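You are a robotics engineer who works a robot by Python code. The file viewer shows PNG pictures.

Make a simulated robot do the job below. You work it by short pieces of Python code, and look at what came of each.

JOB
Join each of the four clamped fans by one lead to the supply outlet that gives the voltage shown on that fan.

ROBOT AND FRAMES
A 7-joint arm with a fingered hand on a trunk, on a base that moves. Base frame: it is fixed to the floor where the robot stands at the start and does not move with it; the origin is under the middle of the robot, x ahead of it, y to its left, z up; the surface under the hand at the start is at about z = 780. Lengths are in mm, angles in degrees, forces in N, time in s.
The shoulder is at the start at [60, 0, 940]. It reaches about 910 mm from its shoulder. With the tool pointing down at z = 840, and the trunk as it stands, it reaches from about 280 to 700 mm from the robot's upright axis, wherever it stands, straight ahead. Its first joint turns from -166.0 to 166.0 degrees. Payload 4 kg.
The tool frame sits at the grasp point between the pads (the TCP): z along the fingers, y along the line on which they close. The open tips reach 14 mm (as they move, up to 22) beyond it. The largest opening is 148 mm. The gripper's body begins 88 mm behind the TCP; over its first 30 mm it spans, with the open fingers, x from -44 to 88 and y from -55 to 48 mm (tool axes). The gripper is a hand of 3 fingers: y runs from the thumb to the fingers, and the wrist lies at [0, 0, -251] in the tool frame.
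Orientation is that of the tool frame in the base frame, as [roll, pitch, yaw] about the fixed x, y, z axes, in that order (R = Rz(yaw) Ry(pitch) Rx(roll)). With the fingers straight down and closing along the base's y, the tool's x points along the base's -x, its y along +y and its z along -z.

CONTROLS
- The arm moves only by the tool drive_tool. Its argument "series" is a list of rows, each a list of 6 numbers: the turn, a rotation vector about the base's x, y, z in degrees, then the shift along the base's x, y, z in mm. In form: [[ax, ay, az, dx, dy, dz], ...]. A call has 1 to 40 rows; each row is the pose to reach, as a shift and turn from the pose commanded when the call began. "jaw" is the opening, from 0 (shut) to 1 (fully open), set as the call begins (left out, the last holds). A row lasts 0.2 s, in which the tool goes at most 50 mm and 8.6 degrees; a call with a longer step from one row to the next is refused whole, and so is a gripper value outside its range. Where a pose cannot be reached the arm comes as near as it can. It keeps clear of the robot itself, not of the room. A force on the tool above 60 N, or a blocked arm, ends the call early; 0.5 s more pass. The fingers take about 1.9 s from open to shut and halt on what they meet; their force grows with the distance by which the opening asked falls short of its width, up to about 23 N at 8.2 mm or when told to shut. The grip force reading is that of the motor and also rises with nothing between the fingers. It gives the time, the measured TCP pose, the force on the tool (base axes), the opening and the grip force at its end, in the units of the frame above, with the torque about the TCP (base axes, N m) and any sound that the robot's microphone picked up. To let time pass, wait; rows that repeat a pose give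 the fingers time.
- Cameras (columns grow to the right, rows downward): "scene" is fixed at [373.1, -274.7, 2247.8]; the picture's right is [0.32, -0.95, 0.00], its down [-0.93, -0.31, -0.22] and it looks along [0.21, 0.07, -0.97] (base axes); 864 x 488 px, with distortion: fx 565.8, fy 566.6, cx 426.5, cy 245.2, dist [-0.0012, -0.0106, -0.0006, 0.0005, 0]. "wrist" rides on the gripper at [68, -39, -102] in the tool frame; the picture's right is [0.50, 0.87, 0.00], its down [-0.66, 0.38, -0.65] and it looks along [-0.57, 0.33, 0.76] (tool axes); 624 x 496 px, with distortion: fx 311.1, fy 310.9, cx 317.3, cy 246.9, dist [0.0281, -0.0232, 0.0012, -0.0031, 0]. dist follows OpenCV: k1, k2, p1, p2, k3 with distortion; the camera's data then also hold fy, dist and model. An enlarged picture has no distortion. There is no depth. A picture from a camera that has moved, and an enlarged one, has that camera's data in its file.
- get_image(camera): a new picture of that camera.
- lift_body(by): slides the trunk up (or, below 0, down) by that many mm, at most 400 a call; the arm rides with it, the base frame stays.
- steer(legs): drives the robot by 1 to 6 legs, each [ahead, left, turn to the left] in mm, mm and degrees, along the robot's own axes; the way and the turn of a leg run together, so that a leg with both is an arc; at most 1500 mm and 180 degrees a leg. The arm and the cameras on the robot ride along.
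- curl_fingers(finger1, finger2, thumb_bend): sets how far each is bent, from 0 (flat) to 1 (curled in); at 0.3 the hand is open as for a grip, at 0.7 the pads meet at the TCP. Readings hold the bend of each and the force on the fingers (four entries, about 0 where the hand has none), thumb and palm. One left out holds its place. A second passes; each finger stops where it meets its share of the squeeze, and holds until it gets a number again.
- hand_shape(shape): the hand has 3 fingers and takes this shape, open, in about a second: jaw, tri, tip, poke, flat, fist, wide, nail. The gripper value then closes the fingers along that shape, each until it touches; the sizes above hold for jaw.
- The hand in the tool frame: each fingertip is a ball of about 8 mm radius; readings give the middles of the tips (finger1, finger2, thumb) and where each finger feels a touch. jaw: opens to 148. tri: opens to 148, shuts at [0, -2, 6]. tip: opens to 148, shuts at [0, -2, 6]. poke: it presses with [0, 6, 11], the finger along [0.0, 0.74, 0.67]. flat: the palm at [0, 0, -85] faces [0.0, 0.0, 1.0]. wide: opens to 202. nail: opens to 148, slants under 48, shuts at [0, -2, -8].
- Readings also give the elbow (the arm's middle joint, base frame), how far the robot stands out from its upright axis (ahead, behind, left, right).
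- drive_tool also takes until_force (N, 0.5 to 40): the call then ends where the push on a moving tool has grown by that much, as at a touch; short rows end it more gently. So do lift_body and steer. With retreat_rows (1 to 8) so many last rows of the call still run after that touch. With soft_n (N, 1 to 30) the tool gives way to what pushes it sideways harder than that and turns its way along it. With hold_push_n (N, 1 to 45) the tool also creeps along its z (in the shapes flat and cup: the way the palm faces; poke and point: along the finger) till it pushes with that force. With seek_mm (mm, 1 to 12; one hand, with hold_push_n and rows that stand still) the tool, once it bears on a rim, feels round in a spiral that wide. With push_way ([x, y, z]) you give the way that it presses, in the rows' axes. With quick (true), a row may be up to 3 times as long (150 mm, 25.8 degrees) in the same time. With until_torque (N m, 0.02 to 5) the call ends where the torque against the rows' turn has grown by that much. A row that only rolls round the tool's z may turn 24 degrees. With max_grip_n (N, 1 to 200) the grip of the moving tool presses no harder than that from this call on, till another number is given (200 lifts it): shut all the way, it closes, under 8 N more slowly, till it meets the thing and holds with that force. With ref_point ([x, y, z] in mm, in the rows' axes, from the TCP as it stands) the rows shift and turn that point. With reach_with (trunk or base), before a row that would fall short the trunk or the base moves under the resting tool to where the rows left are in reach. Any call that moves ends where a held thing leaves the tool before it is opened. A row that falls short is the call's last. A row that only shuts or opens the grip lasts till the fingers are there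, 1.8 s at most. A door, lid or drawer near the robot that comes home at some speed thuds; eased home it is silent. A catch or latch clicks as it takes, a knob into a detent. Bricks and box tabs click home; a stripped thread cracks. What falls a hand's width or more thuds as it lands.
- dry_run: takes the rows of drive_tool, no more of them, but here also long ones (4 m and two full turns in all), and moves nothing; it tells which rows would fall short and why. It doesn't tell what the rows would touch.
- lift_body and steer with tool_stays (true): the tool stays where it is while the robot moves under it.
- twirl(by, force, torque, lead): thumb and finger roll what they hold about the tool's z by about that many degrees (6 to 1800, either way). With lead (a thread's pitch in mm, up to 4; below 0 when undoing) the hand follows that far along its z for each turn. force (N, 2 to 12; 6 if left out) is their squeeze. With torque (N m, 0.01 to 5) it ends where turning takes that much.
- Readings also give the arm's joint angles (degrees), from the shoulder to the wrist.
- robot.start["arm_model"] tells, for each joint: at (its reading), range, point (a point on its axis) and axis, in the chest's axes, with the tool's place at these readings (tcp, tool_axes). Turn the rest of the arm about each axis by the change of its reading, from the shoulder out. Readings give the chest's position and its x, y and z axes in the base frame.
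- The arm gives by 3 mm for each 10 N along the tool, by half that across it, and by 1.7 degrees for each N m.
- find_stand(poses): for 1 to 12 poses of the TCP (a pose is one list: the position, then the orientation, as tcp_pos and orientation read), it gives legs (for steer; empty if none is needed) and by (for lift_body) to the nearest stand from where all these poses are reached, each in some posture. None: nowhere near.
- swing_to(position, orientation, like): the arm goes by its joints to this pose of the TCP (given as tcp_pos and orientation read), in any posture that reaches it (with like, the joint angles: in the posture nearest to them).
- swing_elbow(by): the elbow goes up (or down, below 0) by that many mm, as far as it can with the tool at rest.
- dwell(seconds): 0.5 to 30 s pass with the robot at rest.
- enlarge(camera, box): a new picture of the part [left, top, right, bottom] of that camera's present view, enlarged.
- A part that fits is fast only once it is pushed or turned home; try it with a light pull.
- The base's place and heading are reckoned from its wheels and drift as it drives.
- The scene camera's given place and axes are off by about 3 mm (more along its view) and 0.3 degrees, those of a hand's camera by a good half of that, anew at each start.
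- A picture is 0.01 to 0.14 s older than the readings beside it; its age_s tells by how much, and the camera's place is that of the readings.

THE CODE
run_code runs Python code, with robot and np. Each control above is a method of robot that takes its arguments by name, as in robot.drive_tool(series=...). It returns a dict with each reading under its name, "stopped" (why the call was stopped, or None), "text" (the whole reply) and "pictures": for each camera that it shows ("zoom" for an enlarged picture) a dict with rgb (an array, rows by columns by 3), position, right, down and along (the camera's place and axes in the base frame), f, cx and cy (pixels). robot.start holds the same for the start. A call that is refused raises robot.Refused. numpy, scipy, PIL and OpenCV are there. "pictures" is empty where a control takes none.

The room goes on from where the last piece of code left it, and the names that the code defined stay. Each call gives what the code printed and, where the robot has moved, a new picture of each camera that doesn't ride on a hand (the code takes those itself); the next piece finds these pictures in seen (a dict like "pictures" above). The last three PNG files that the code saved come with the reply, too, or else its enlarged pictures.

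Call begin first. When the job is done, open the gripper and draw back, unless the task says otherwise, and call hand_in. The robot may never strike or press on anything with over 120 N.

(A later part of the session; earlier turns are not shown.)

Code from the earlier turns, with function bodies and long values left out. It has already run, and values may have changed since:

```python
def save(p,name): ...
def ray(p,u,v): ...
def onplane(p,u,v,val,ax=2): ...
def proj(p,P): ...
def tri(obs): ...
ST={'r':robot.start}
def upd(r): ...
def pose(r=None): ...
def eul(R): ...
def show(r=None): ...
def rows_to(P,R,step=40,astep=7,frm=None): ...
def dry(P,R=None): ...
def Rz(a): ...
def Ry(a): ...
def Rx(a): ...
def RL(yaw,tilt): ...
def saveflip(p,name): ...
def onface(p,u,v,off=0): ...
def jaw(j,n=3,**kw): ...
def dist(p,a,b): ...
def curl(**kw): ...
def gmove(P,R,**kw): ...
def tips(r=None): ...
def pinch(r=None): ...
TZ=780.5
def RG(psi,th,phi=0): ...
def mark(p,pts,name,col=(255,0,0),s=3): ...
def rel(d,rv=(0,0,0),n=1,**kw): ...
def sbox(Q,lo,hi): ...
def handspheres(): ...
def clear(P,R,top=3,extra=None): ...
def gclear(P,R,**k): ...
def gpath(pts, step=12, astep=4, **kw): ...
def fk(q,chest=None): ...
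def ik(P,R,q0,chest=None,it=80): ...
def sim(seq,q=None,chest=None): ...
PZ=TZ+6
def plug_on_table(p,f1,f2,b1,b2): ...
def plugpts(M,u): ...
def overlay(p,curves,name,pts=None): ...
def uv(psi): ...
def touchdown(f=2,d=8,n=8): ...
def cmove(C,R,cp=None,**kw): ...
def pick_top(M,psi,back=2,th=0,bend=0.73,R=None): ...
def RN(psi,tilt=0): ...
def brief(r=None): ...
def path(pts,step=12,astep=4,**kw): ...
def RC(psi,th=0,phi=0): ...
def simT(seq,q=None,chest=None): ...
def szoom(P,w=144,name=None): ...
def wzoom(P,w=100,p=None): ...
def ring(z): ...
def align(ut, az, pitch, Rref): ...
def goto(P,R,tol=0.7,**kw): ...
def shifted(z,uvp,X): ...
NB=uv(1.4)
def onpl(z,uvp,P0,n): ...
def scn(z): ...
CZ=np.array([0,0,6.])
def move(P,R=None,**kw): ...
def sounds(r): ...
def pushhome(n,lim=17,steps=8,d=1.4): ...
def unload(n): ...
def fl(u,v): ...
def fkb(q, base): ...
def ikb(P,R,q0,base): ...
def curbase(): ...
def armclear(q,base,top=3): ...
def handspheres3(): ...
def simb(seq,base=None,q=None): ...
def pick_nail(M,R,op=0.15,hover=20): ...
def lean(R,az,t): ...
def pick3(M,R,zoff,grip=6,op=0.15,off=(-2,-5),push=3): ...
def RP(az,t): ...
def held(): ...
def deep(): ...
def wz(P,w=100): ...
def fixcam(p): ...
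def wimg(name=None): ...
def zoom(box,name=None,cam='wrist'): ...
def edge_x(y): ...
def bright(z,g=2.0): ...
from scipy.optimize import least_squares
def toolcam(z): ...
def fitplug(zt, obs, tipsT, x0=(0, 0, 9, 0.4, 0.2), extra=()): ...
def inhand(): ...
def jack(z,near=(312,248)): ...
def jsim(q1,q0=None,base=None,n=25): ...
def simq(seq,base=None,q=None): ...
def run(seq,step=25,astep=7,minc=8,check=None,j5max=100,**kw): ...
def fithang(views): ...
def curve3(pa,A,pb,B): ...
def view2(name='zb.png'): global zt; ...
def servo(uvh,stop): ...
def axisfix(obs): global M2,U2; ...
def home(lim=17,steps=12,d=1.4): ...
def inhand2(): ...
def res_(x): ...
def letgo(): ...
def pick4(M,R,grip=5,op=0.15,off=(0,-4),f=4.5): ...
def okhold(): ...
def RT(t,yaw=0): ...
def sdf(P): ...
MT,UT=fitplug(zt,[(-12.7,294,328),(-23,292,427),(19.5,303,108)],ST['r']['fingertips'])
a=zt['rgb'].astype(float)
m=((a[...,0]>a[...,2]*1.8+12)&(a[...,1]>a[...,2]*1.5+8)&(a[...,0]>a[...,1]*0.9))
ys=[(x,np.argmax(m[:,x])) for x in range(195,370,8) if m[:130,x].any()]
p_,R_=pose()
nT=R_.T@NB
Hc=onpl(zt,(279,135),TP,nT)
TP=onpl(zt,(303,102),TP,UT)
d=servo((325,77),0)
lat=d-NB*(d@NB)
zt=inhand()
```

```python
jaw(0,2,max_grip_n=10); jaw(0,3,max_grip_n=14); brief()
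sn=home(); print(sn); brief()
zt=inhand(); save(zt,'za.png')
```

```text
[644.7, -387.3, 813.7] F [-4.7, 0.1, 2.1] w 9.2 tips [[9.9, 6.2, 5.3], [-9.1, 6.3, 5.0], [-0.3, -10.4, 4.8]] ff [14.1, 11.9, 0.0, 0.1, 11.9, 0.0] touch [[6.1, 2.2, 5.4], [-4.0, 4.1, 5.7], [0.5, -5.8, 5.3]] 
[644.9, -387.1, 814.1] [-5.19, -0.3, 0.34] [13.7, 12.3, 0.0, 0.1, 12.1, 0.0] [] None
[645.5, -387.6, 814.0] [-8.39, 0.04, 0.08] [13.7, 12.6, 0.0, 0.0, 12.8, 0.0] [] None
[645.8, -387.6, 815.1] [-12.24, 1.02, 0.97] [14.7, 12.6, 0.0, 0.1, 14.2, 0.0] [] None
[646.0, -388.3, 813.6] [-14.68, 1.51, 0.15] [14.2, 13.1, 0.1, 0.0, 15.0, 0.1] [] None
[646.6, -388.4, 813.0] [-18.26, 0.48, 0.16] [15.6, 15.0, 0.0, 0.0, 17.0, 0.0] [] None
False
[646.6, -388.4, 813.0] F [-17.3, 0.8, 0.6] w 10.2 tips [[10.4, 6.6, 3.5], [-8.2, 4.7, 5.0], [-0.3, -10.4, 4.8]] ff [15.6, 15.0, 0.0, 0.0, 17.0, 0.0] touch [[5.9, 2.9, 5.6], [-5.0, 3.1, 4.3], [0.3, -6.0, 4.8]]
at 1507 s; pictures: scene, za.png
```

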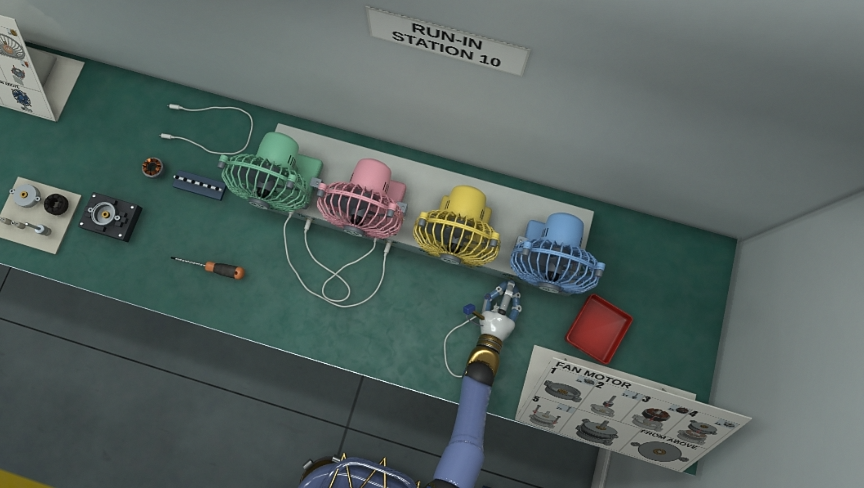

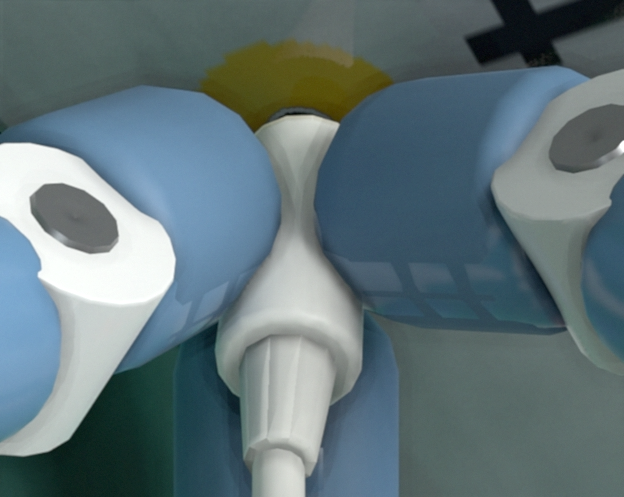

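```python
d=axisfix([(-12.7,290,357),(-23,280,456),(12.7,296,165)]); print(d)
unload(NB); brief()
zt=inhand(); save(zt,'zb.png')
zs=szoom(np.array([650,-400,811.]),w=48,name='zs.png')
```

```text
M [2.1 0.2 7.7] u [0.12, -0.02, 0.99] tilt 6.9 az -8.9 cost 1.2 tip [ 4.7 -0.2 29.9]
axis az 1.4 pitch down 9.2 tip [ 676.6 -387.4  809.4] hole [ 674.  -386.8  811. ]
[-0.   0.  -3.5]
unloaded [-1.15, 0.02, 1.95]
[646.2, -388.4, 813.0] F [-1.3, 0.6, 1.4] w 10.1 tips [[10.4, 6.6, 3.5], [-8.8, 4.6, 5.3], [-0.3, -10.4, 4.8]] ff [14.8, 12.6, 0.0, 0.1, 13.1, 0.1] touch [[6.4, 3.0, 4.9], [-5.2, 3.6, 3.7], [0.0, -5.8, 5.2]]
at 1510 s; pictures: scene, za.png, zb.png, zs.png
```

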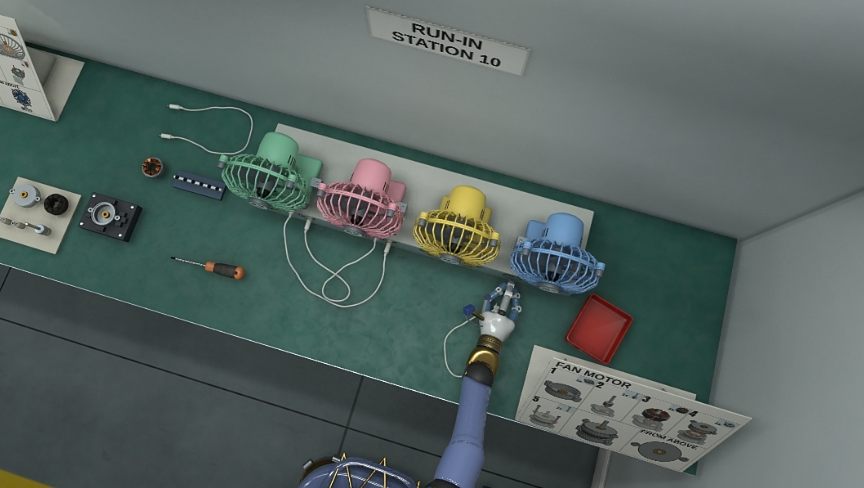

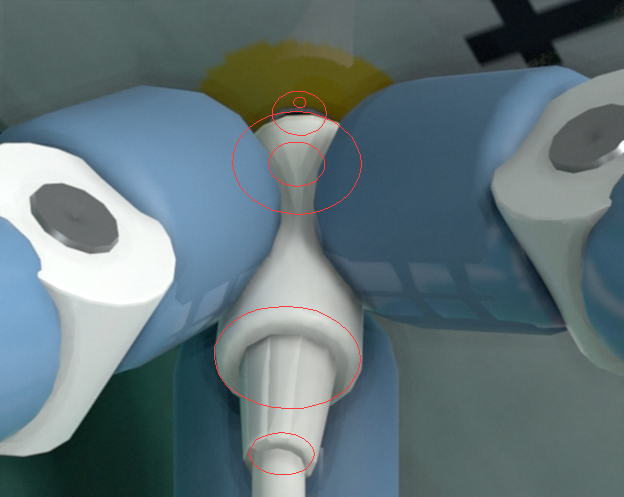

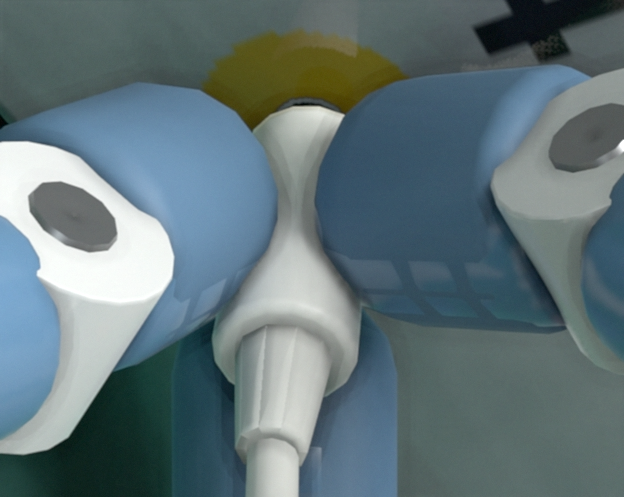

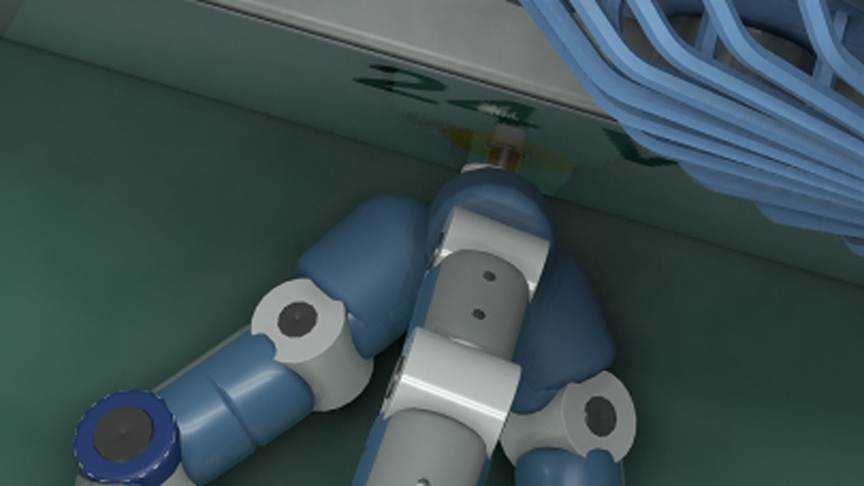

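```python
p_,R_=pose(); c=p_+R_@CZ; print(c)
jaw(0.11,3,max_grip_n=200); brief()
R3=RC(1.4,74)
cmove(c+[-4.5,0.5,-2.2],R3,cp=CZ,step=2,astep=2,until_force=4); upd(robot.dwell(seconds=0.5)); brief(); print(pose()[0]+pose()[1]@CZ)
zt=inhand(); save(zt,'za.png')
```

```text
[ 652.  -388.7  811.5]
[647.6, -387.5, 811.2] F [-0.1, -0.7, -0.2] w 15.9 tips [[11.6, 6.9, 4.5], [-12.0, 6.5, 6.0], [0.1, -13.0, 4.7]] ff [0.2, 0.1, 0.0, 0.1, 0.1, 0.0] touch None 
[640.6, -389.4, 812.8] F [-0.2, -0.4, -0.1] w 15.4 tips [[11.6, 6.9, 4.5], [-12.0, 6.5, 6.0], [0.1, -14.2, 4.3]] ff [0.4, 0.2, 0.0, 0.1, 0.1, 0.1] touch None 
[ 646.4 -389.2  811.1]
at 1513 s; pictures: scene, za.png
```

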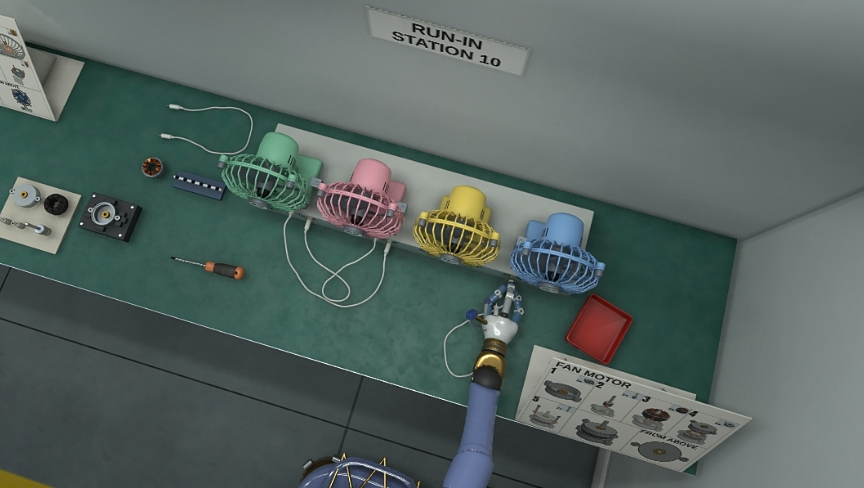

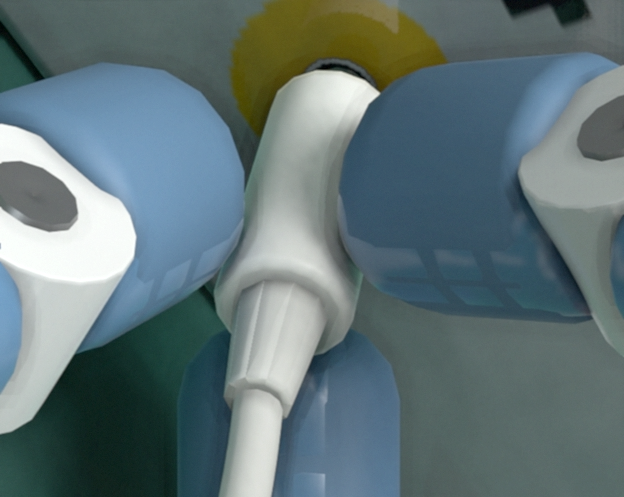

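```python
p_,R_=pose(); nT=R_.T@NB
def freefit(obs,wpx):
    def res_(x):
        u=np.array([x[3],x[4],1.]); u/=np.linalg.norm(u); r=[]
        for s,a,b in obs:
            o,w=ray(zt,a,b); d=x[:3]+u*s-o; r+=list((d-w*(d@w))/0.25)
        r.append((np.linalg.norm(x[:3]-12.7*u-zt['position'])-zt['f']*12/wpx)/2.0)
        r+=list((u-nT)/0.06); return r
    s_=least_squares(res_,[0,0,14,0.2,0.1]); u=np.array([*s_.x[3:],1.]); u/=np.linalg.norm(u); w=R_@u
    print(s_.x[:3],'cost %.1f'%s_.cost,'axis az %.1f pitch down %.1f'%(np.degrees(np.arctan2(w[1],w[0])),-np.degrees(np.arcsin(w[2])))); return s_.x[:3],u
M2,U2=freefit([(-12.7,286,305),(-23,257,398),(12.7,322,118)],145)
print('contact level on axis',M2-U2*(M2[2]-5.3)/U2[2],(M2[2]-5.3)/U2[2])
rel(NB*2.0,n=2)
jaw(0,3,max_grip_n=6); brief()
zt=inhand(); save(zt,'za.png')
```

```text
[ 5.2 -0.4 11. ] cost 3.2 axis az 3.0 pitch down 4.5
contact level on axis [ 4.1 -0.9  5.3] 5.816181000856584
[642.4, -388.4, 812.4] F [0.0, -0.9, 0.3] w 11.4 tips [[12.3, 6.5, 5.1], [-10.2, 5.8, 4.9], [0.0, -11.0, 4.5]] ff [2.4, 2.2, 0.0, 0.0, 2.4, 0.0] touch [[7.2, 4.2, 5.6], [-4.2, 2.5, 3.8], [-0.3, -5.2, 5.0]]
at 1514 s; pictures: scene, za.png
```

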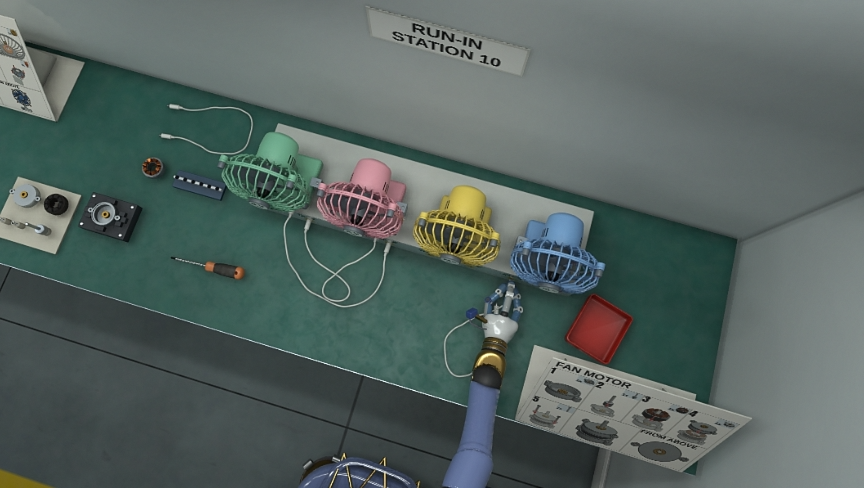

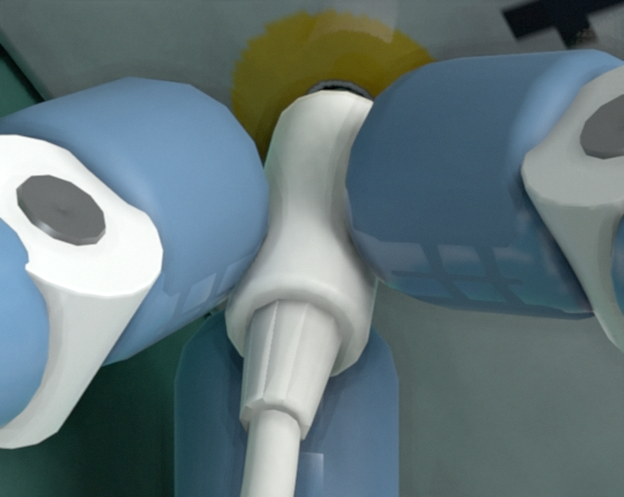

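```python
jaw(0,2,max_grip_n=10); jaw(0,3,max_grip_n=14); brief()
sn=home(); print(sn); brief()
zt=inhand(); save(zt,'za.png')
```

```text
[642.4, -388.3, 812.4] F [0.7, 0.6, -0.3] w 10.2 tips [[12.3, 6.5, 5.1], [-9.0, 5.4, 5.1], [-0.1, -10.0, 4.6]] ff [7.6, 6.7, 0.0, 0.0, 7.3, 0.0] touch [[6.6, 3.6, 6.5], [-3.8, 2.9, 3.6], [-0.1, -5.9, 4.7]] 
[643.2, -388.2, 813.8] [-1.53, -0.1, -0.16] [8.8, 8.8, 0.0, 0.1, 9.3, 0.0] [] None
[643.6, -388.6, 813.9] [-3.86, 0.56, 0.07] [12.0, 10.8, 0.1, 0.0, 12.0, 0.0] [] None
[644.5, -387.9, 813.7] [-6.45, 0.46, 0.14] [12.4, 11.3, 0.0, 0.0, 12.8, 0.1] [] None
[644.7, -388.0, 813.9] [-8.84, 0.83, -0.33] [12.7, 11.6, 0.1, 0.1, 13.5, 0.1] [] None
[643.9, -388.3, 812.6] [-11.66, 0.47, 0.0] [13.2, 12.2, 0.1, 0.0, 14.2, 0.0] [] None
[644.3, -388.2, 812.8] [-14.07, 0.48, 0.08] [13.6, 13.0, 0.0, 0.0, 14.4, 0.1] [] None
[646.9, -388.8, 812.0] [-16.26, 0.04, -0.15] [14.9, 13.4, 0.0, 0.0, 14.8, 0.0] [] None
[646.7, -388.8, 812.9] [-17.21, 0.63, 0.45] [15.6, 13.1, 0.0, 0.0, 14.9, 0.1] [] None
False
[646.7, -388.8, 812.9] F [-16.7, -0.1, 0.7] w 13.1 tips [[9.9, 6.2, 2.9], [-9.6, 4.5, 3.9], [0.0, -9.7, 4.3]] ff [15.6, 13.1, 0.0, 0.0, 14.9, 0.1] touch [[6.2, 2.7, 4.6], [-4.3, 3.1, 4.2], [0.4, -4.8, 4.5]]
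at 1526 s; pictures: scene, za.png
```

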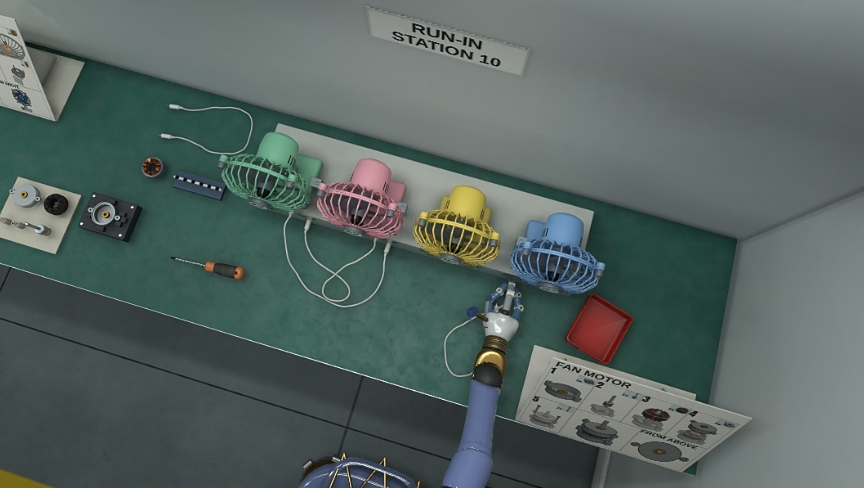

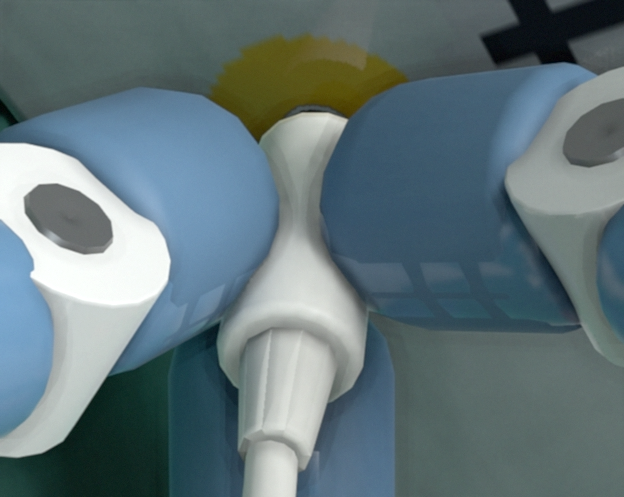

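```python
letgo()
jaw(0.45,2)
Hh=np.array([673.,-388,811.])
run([((585,-395,850),RC(-35,66))],step=12,astep=5); upd(robot.dwell(seconds=0.5))
w1=wimg('w.png'); za=bright(wzoom(Hh-NB*15,w=124,p=w1)); save(za,'za.png')
zs=szoom(np.array([650,-400,811.]),w=48,name='zs.png')
```

```text
unloaded [-1.96, -0.29, 0.04]
[645.1, -388.4, 812.7] F [0.4, -0.9, 0.4] w 16.4 tips [[13.4, 7.5, 3.4], [-12.0, 6.4, 5.4], [0.2, -13.1, 5.4]] ff [0.1, 0.2, 0.0, 0.0, 0.2, 0.1] touch None 
[604.5, -389.6, 812.1] F [-0.5, -0.7, 0.2] w 29.1 tips [[19.0, 11.2, 6.0], [-18.9, 11.2, 6.1], [-0.3, -21.4, 5.6]] ff [0.0, 0.0, 0.0, 0.1, 0.0, 0.1] touch None 
[565.3, -390.5, 821.1] F [0.2, -0.2, 0.0] w 29.1 tips [[19.0, 11.2, 6.0], [-18.9, 11.2, 6.1], [-0.3, -21.4, 5.6]] ff [0.1, 0.0, 0.0, 0.0, 0.0, 0.0] touch None 
[584.8, -396.2, 849.2] [10.3, 53.5, 7.7, 84.8, 53.2, -37.0, 19.6] [0.0, 0.1, 0.0, 0.0, 0.0, 0.0]
at 1541 s; pictures: scene, w.png, za.png, zs.png
```

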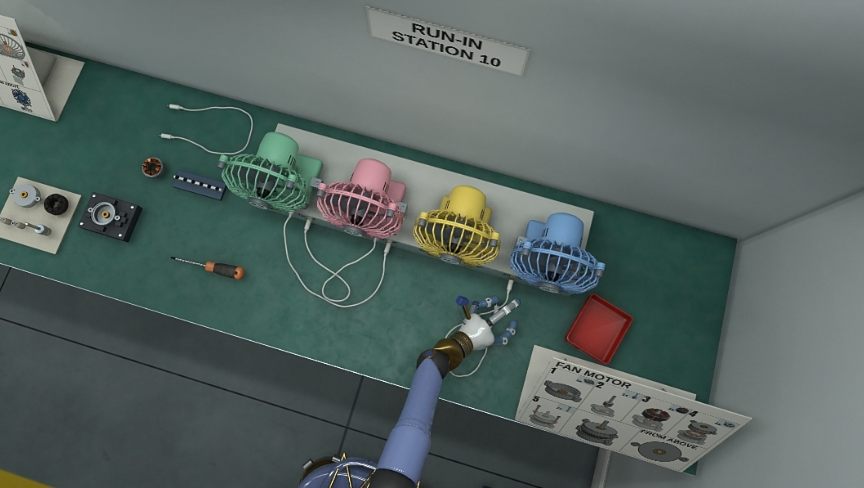

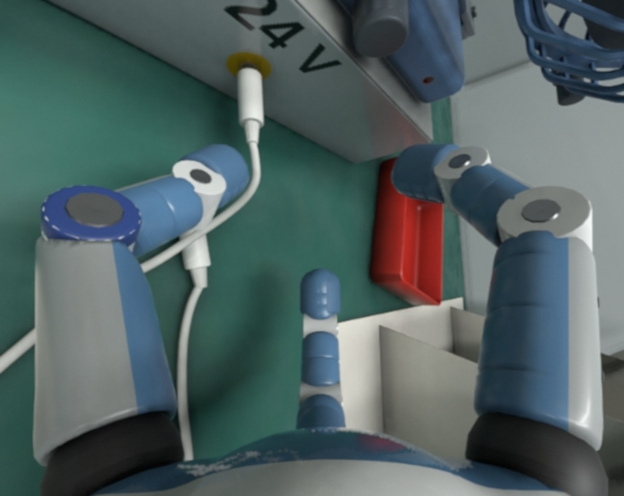

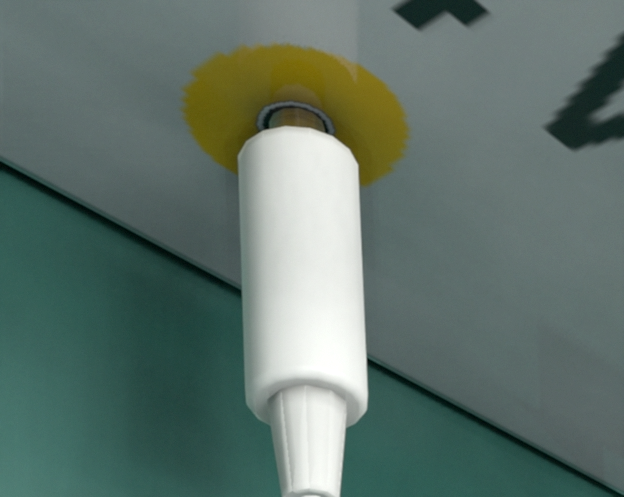

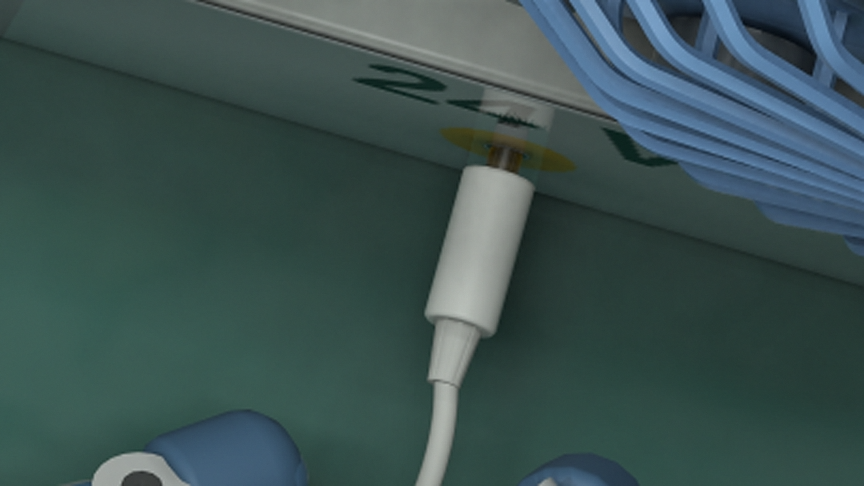

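```python
R3=RC(1.4,74)
run([((585,-390,830),R3)],step=12,astep=5)
jaw(0.16,2)
cmove(np.array([622,-389,812.5]),R3,cp=CZ,step=5,until_force=4); upd(robot.dwell(seconds=0.5)); brief()
zb=bright(zoom([255,125,395,236])); save(zb,'zb.png'); wimg('w.png')
```

```text
[584.0, -390.0, 831.2] [39.5, 61.0, 28.0, 89.3, -29.1, -34.2, 52.7] [0.0, 0.0, 0.1, 0.1, 0.1, 0.0] 
[616.8, -388.5, 813.5] F [-0.5, 0.6, -0.7] w 23.5 tips [[16.9, 10.5, 6.1], [-18.1, 10.4, 6.1], [0.2, -20.5, 6.4]] ff [0.0, 0.0, 0.0, 0.0, 0.0, 0.0] touch None
at 1548 s; pictures: scene, zb.png, w.png
```

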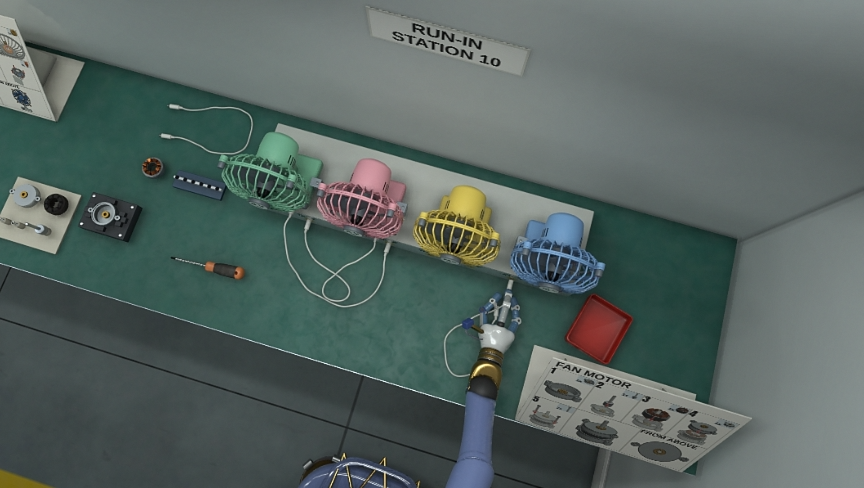

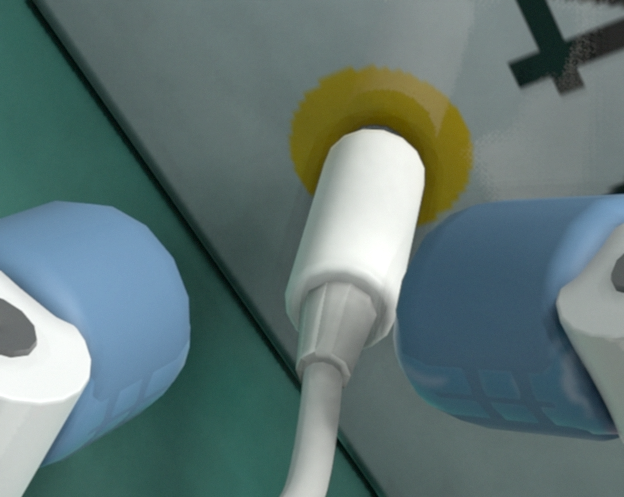

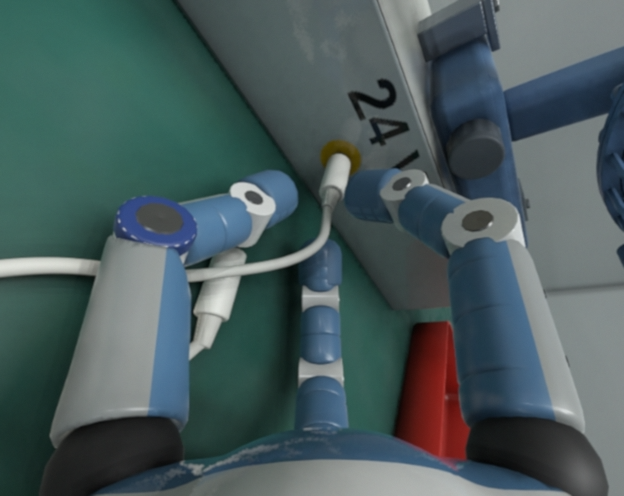

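```python
Hh,res=tri([(za,296,121),(zb,381,149)]); print('hole',Hh,res)
Bk,res=tri([(za,307,402),(zb,341,308)]); print('back',Bk,res)
Re,res=tri([(za,311,497),(zb,324,370)]); print('relief',Re,res)
Fr,res=tri([(za,298,163),(zb,376,168)]); print('front',Fr,res)
u=(Hh-Re); print(np.linalg.norm(u),np.degrees(np.arctan2(u[1],u[0])),-np.degrees(np.arcsin(u[2]/np.linalg.norm(u))))
```

```text
hole [ 672.  -386.9  809.7] [0.3, 0.3]
back [ 641.1 -388.1  811.4] [0.2, 0.2]
relief [ 631.2 -388.6  811.7] [0.3, 0.3]
front [ 666.8 -386.6  810.5] [0.3, 0.3]
40.81710452011941 2.397607627509951 2.8174055954719686
at 1548 s; pictures: none, as the robot has not moved
```

```python
R3=RC(1.4,72)
C=Hh-NB*24.5+[0,0,-0.7]
cmove(C+[0,0,1.5],R3,cp=CZ,step=4,until_force=4); jaw(0.11,2)
for i in range(3):
    c=pose()[0]+pose()[1]@CZ; print(c-C)
    if np.abs(c-C).max()<0.8: break
    cmove(C,R3,cp=CZ,step=2,until_force=4); upd(robot.dwell(seconds=0.5))
brief()
zt=inhand(); save(zt,'za.png')
jaw(0,3,max_grip_n=6); upd(robot.dwell(seconds=0.5)); brief(); print(ST['r']['mean force'])
zt=inhand(); save(zt,'zb.png')
```

```text
[0.3 0.3 2.2]
[-0.2  0.8  0.6]
[641.6, -386.9, 811.4] F [0.7, 0.4, -0.3] w 17.0 tips [[14.2, 6.8, 5.4], [-13.6, 7.8, 6.1], [-0.4, -15.6, 6.9]] ff [0.1, 0.0, 0.1, 0.1, 0.0, 0.0] touch None 
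[641.7, -387.0, 811.6] F [1.0, -1.0, -0.1] w 10.1 tips [[11.3, 5.7, 6.6], [-9.7, 4.9, 5.2], [0.0, -12.2, 6.1]] ff [3.9, 3.1, 0.0, 0.0, 2.8, 0.1] touch [[5.8, 2.7, 7.3], [-4.8, 2.9, 4.3], [-0.7, -5.5, 3.8]] 
[0.25, -0.04, 0.77]
at 1554 s; pictures: scene, za.png, zb.png
```

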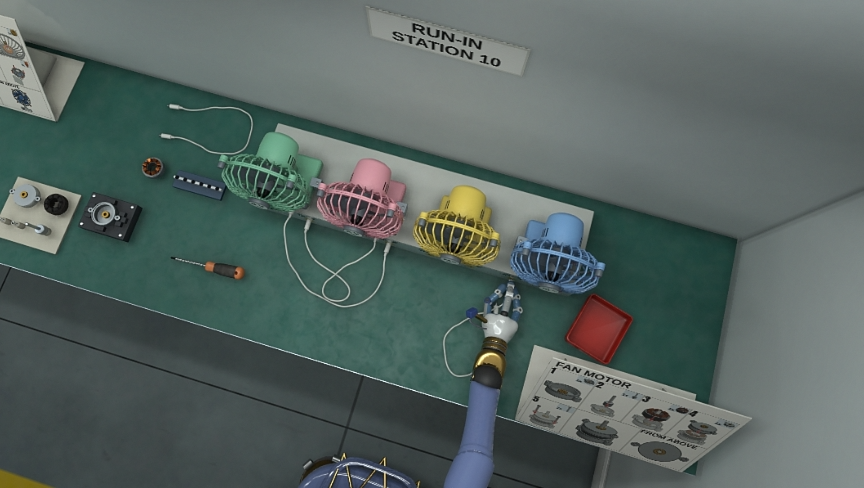

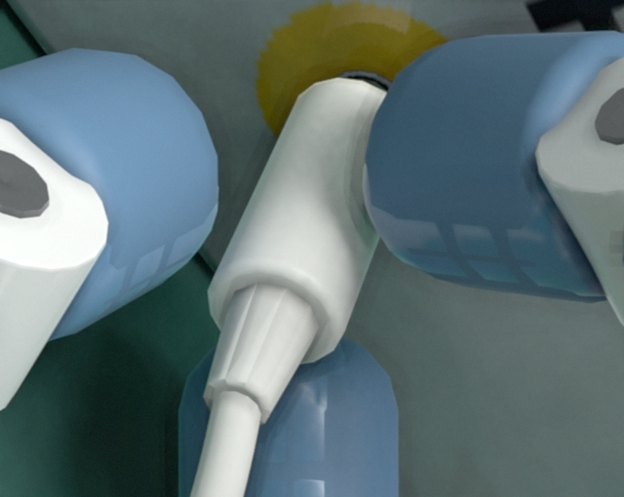

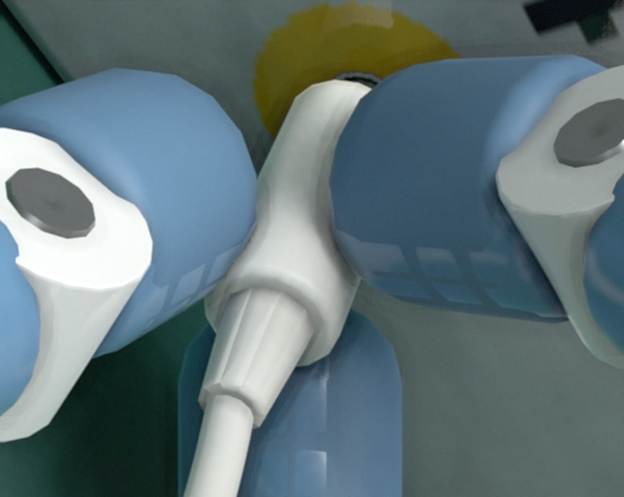

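```python
jaw(0,2,max_grip_n=11); jaw(0,4,max_grip_n=17); brief()
sn=home(lim=22,steps=14); print(sn); brief()
zt=inhand(); save(zt,'za.png')
```

```text
[643.1, -387.6, 811.4] F [3.0, 0.4, 1.3] w 11.5 tips [[10.4, 6.1, 4.3], [-9.8, 5.9, 5.2], [0.8, -10.8, 4.7]] ff [14.8, 13.7, 0.0, 0.0, 13.3, 0.0] touch [[6.0, 2.2, 6.4], [-5.0, 3.2, 3.9], [-0.1, -6.7, 3.2]] 
[642.9, -387.6, 811.3] [0.36, -0.2, 1.73] [10.8, 9.6, 0.0, 0.1, 9.7, 0.0] [] None
[643.5, -387.5, 811.3] [-1.9, -0.41, 1.98] [15.7, 13.8, 0.1, 0.0, 13.8, 0.0] [] None
[642.9, -387.1, 811.2] [-5.32, -0.23, 1.91] [16.1, 14.5, 0.0, 0.0, 14.6, 0.0] [] None
[643.4, -387.2, 811.1] [-7.64, 0.49, 2.2] [16.8, 14.7, 0.0, 0.0, 15.0, 0.0] [] None
[644.0, -387.8, 812.3] [-9.49, 0.02, 1.76] [16.8, 15.2, 0.0, 0.0, 15.5, 0.0] [] None
[646.6, -388.6, 812.3] [-8.51, 0.0, 1.49] [16.6, 15.6, 0.0, 0.0, 15.6, 0.0] [] None
[646.9, -387.7, 812.8] [-8.23, -0.12, 0.85] [15.9, 14.7, 0.1, 0.1, 16.2, 0.1] ['heard: snap'] None
[647.9, -388.2, 812.6] [-11.43, 0.14, 1.6] [17.2, 14.8, 0.1, 0.0, 17.1, 0.0] [] None
[648.2, -388.3, 812.7] [-13.59, 0.12, 0.39] [17.6, 15.7, 0.1, 0.0, 18.3, 0.0] [] None
True
[648.2, -388.3, 812.7] F [-14.4, 0.1, 0.7] w 11.3 tips [[9.5, 5.4, 5.1], [-9.4, 5.1, 4.8], [0.8, -10.8, 4.7]] ff [17.6, 15.7, 0.1, 0.0, 18.3, 0.0] touch [[6.0, 3.5, 6.2], [-4.7, 2.4, 3.8], [-0.4, -5.6, 3.9]]
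at 1564 s; pictures: scene, za.png
```

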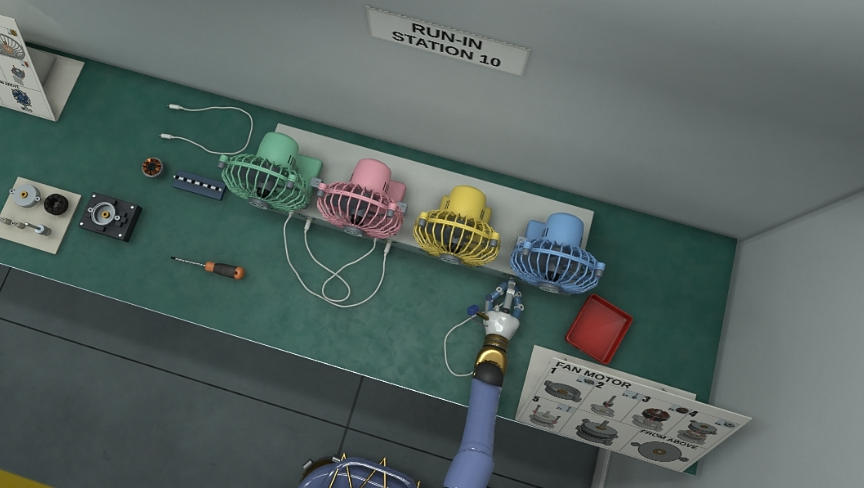

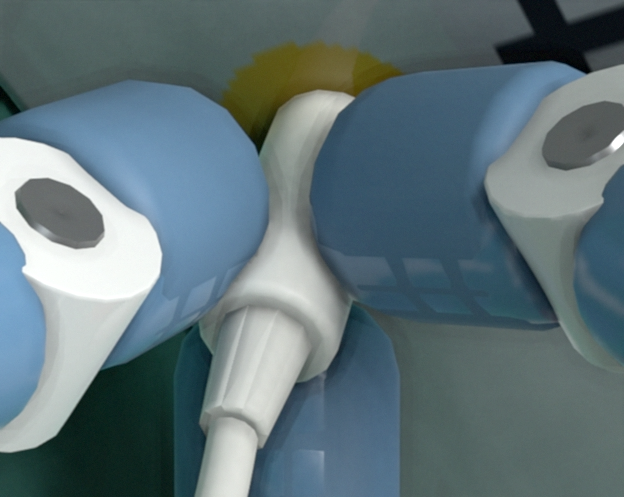

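```python
letgo()
jaw(0.25,2)
seq=[((530,-370,880),RC(1.4,70)),((480,-250,900),RC(-2,60)),((350,-235,950),RC(-2,10)),((300,-200,950),RN(-150))]
print('\n'.join(simq(seq)[4]))
ok=run(seq,step=25,astep=7)
z=szoom(np.array([500,-350,785.]),w=180,name='sz.png')
```

```text
unloaded [-0.94, -0.76, 0.39]
[647.6, -389.1, 811.8] F [-0.6, -0.1, -0.1] w 14.4 tips [[12.7, 7.7, 5.9], [-11.2, 7.3, 6.1], [0.0, -13.4, 4.4]] ff [0.4, 0.0, 0.0, 0.1, 0.0, 0.0] touch None 
[606.7, -389.2, 813.6] F [-0.7, 0.5, -0.5] w 30.0 tips [[19.4, 11.9, 5.6], [-20.2, 11.3, 5.3], [0.8, -22.6, 6.0]] ff [0.1, 0.0, 0.0, 0.0, 0.1, 0.0] touch None 
[567.7, -391.0, 819.8] F [-1.3, -0.5, 0.2] w 30.0 tips [[19.4, 11.9, 5.6], [-20.2, 11.3, 5.3], [0.8, -22.6, 6.0]] ff [0.1, 0.1, 0.0, 0.1, 0.0, 0.0] touch None 
[ 530. -370.  880.] q [ 42.7  46.8  29.4 105.1 -24.4 -32.7  52.6] err 0.0 (33, 'table', 'f150') (97, 'table', 'fore')
[ 480. -250.  900.] q [ 21.2  29.8  21.  118.5   9.3 -27.2  42.3] err 0.0 (83, 'table', 'f150') (155, 'rack', 'upper')
[ 350. -235.  950.] q [-18.9  19.  -25.8  98.7  10.7  54.5  51.3] err 0.0 (111, 'table', 'f150') (208, 'rack', 'chest')
[ 300. -200.  950.] q [-22.8  17.5 -24.9  99.8   8.1  64.5  55.2] err 0.0 (169, 'table', 'f270') (208, 'rack', 'chest')
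!! SHORT by 4.7 [42.9, 46.8, 29.4, 105.3, -24.3, -32.9, 52.3] []
[527.3, -369.6, 876.2] [42.9, 46.8, 29.4, 105.3, -24.3, -32.9, 52.3] [0.0, 0.0, 0.0, 0.1, 0.0, 0.0] 
[481.3, -250.2, 902.1] [21.3, 29.6, 20.9, 117.8, 9.2, -26.5, 42.3] [0.0, 0.1, 0.0, 0.0, 0.0, 0.0] 
[351.0, -234.6, 950.4] [-15.9, 18.7, -22.2, 98.1, 9.1, 54.7, 52.9] [0.0, 0.1, 0.0, 0.0, 0.1, 0.1] 
[299.8, -198.3, 951.2] [-19.3, 17.3, -20.9, 99.3, 6.7, 64.9, 56.2] [0.1, 0.0, 0.0, 0.1, 0.1, 0.0]
at 1580 s; pictures: scene, sz.png
```

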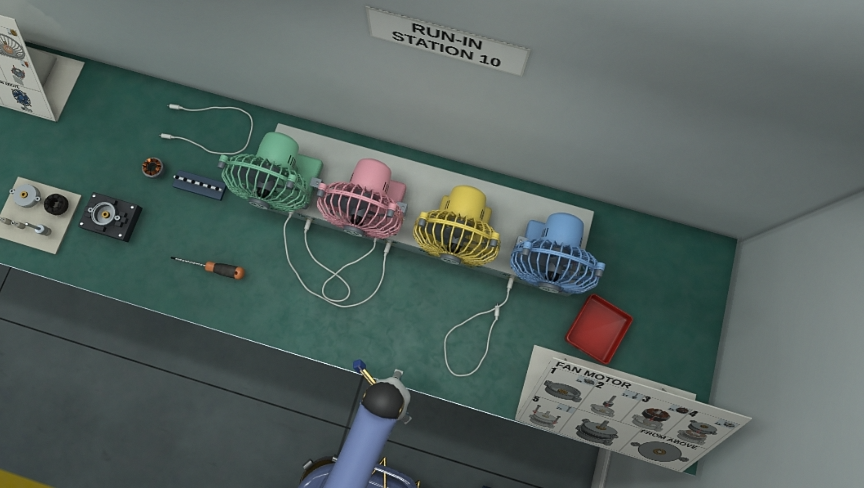

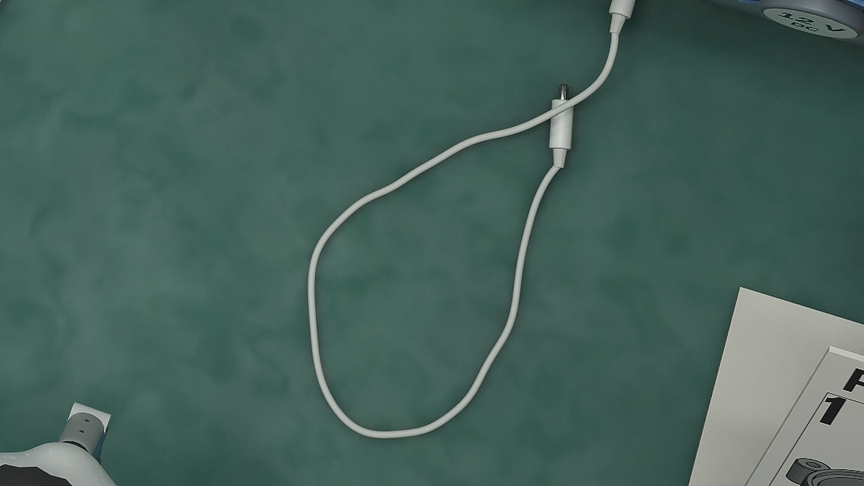

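```python
r=upd(robot.steer(legs=[[100,0,0]])); print(curbase())
r=upd(robot.hand_shape(shape='nail')); jaw(0.15,1,max_grip_n=200)
L0=onplane(scn(z),385,435,TZ+2); print(L0, onplane(scn(z),561,124,PZ))
ok=run([(L0+[5,14,60],RN(-71))],step=25,astep=8); upd(robot.dwell(seconds=0.5))
p=wimg('w.png')
```

```text
(-98.5, -216.4, 0.1, 995.8)
[ 398.2 -360.2  782.5] [ 583.2 -400.4  786.5]
[403.9, -345.5, 840.7] [10.2, 28.5, -7.8, 102.2, 4.9, 49.7, -39.4] [0.0, 0.0, 0.0, 0.0, 0.0, 0.1]
at 1588 s; pictures: scene, w.png
```

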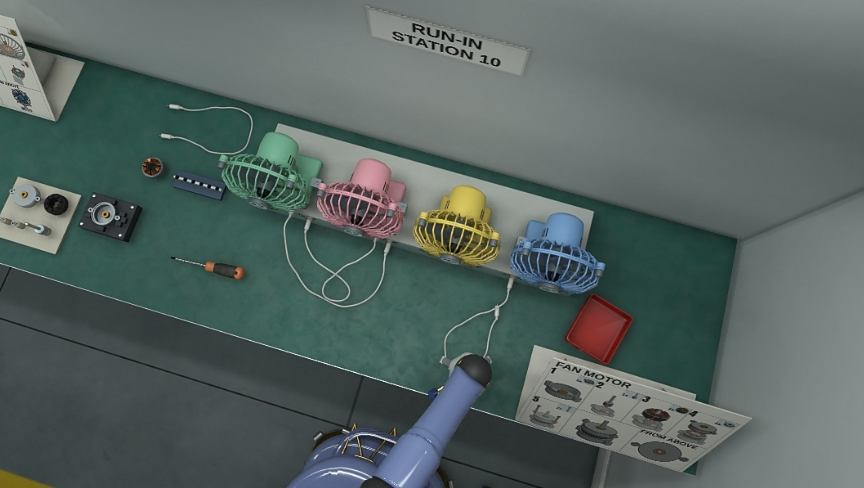

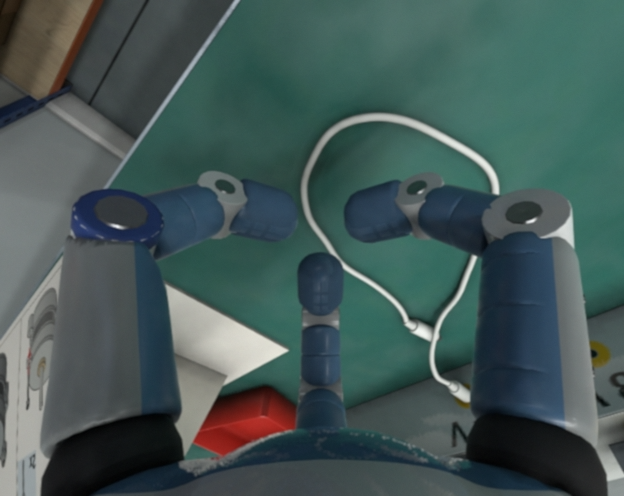

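```python
A_,B_,L=onplane(p,334,128,TZ+2),onplane(p,306,175,TZ+2),onplane(p,317,148,TZ+2); print(A_,B_,L)
psi=np.degrees(np.arctan2(*(B_-A_)[1::-1])); print(psi)
ok=pick4(L,RN(psi),grip=4,off=(0,-3),f=3.5); print(ok)
```

```text
[ 393.1 -326.3  782.5] [ 403.3 -355.4  782.5] [ 395.4 -340.   782.5]
-70.49445085748097
[400.4, -339.8, 778.1] F [0.3, 0.4, 2.4] w 22.7 tips [[16.6, 9.2, -7.9], [-16.0, 8.9, -8.0], [0.0, -20.0, -7.5]] ff [0.3, 0.1, 0.0, 0.0, 0.2, 0.0] touch None STOP:stopped in row 8: the force on the tool changed by as much as was asked; the commanded pose now lies on the row's line, as far along as the tool got
[401.8, -339.8, 780.5] F [0.4, -0.3, 5.4] w 0.1 tips [[8.2, 5.0, -7.7], [-8.0, 5.1, -6.5], [0.4, -8.9, -7.4]] ff [1.0, 1.9, 0.0, 0.0, 1.3, 0.0] touch [[7.9, 5.2, 0.5], [-6.8, 5.2, 0.0], [-0.2, -6.2, 0.1]] 
[399.3, -339.7, 790.9] F [-0.3, 0.3, 0.1] w 0.1 tips [[6.9, 5.8, -7.4], [-7.9, 4.0, -6.9], [0.6, -8.4, -7.3]] ff [0.1, 0.1, 0.1, 0.1, 0.1, 0.1] touch None 
False
at 1597 s; pictures: scene, g.png
```

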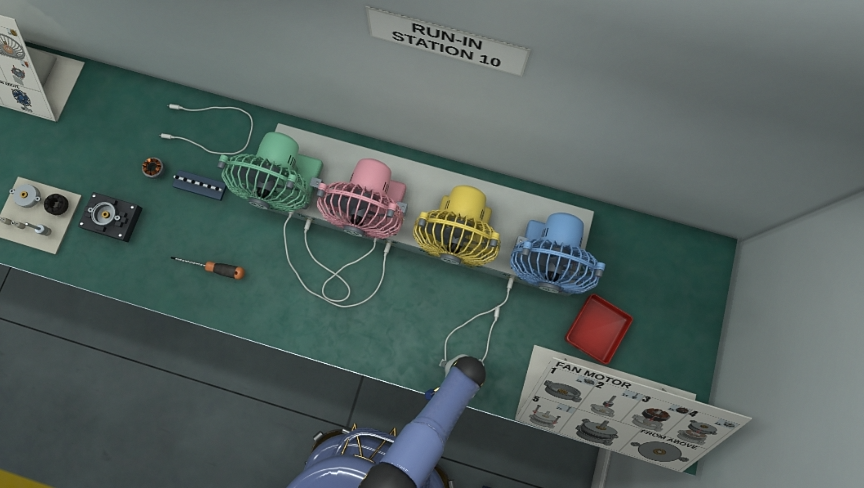

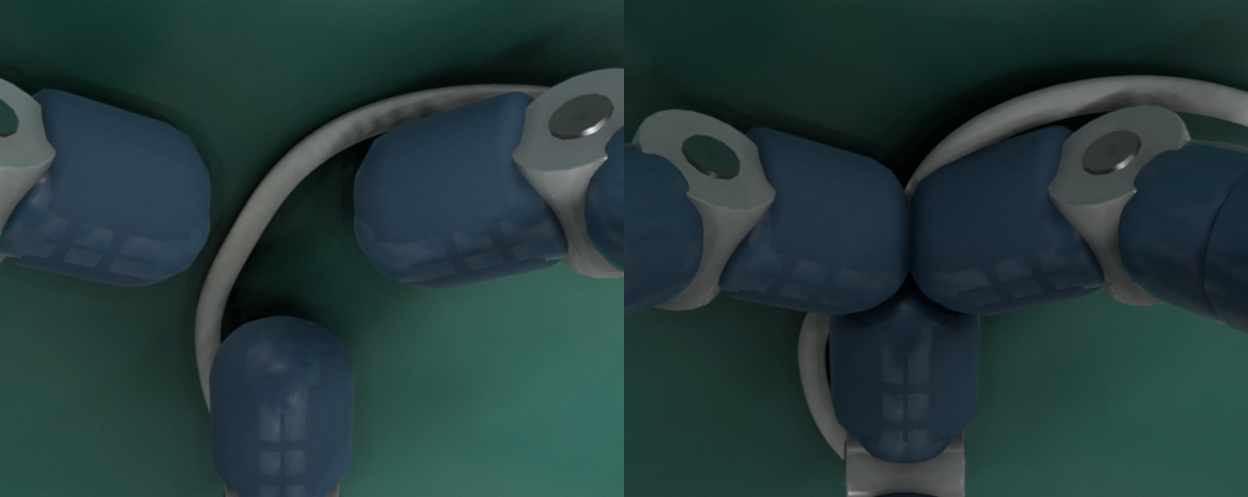

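```python
jaw(0.05,2,max_grip_n=200)
touchdown(f=2,d=16,n=8); brief()
rows=[[0,0,0,-6*i,2.2*i,0] for i in range(1,10)]
r=upd(robot.drive_tool(series=rows,hold_push_n=2)); brief()
wimg('w.png'); z=szoom(np.array([500,-350,785.]),w=180,name='sz.png')
```

```text
[400.0, -339.8, 779.7] F [0.1, 0.2, 1.3] w 8.4 tips [[9.5, 6.2, -8.6], [-9.6, 6.7, -7.2], [0.2, -12.3, -8.1]] ff [0.0, 0.3, 0.0, 0.1, 0.7, 0.0] touch [None, None, [-0.7, -12.2, 0.3]] STOP:stopped in row 7: the force on the tool changed by as much as was asked; the commanded pose now lies on the row's line, as far along as the tool got
[346.9, -319.7, 779.9] F [2.2, -1.9, 2.3] w 7.0 tips [[9.0, 6.9, -8.0], [-9.6, 6.7, -7.2], [0.2, -12.3, -8.1]] ff [0.0, 0.4, 0.0, 0.1, 0.2, 0.0] touch None
at 1603 s; pictures: scene, w.png, sz.png
```

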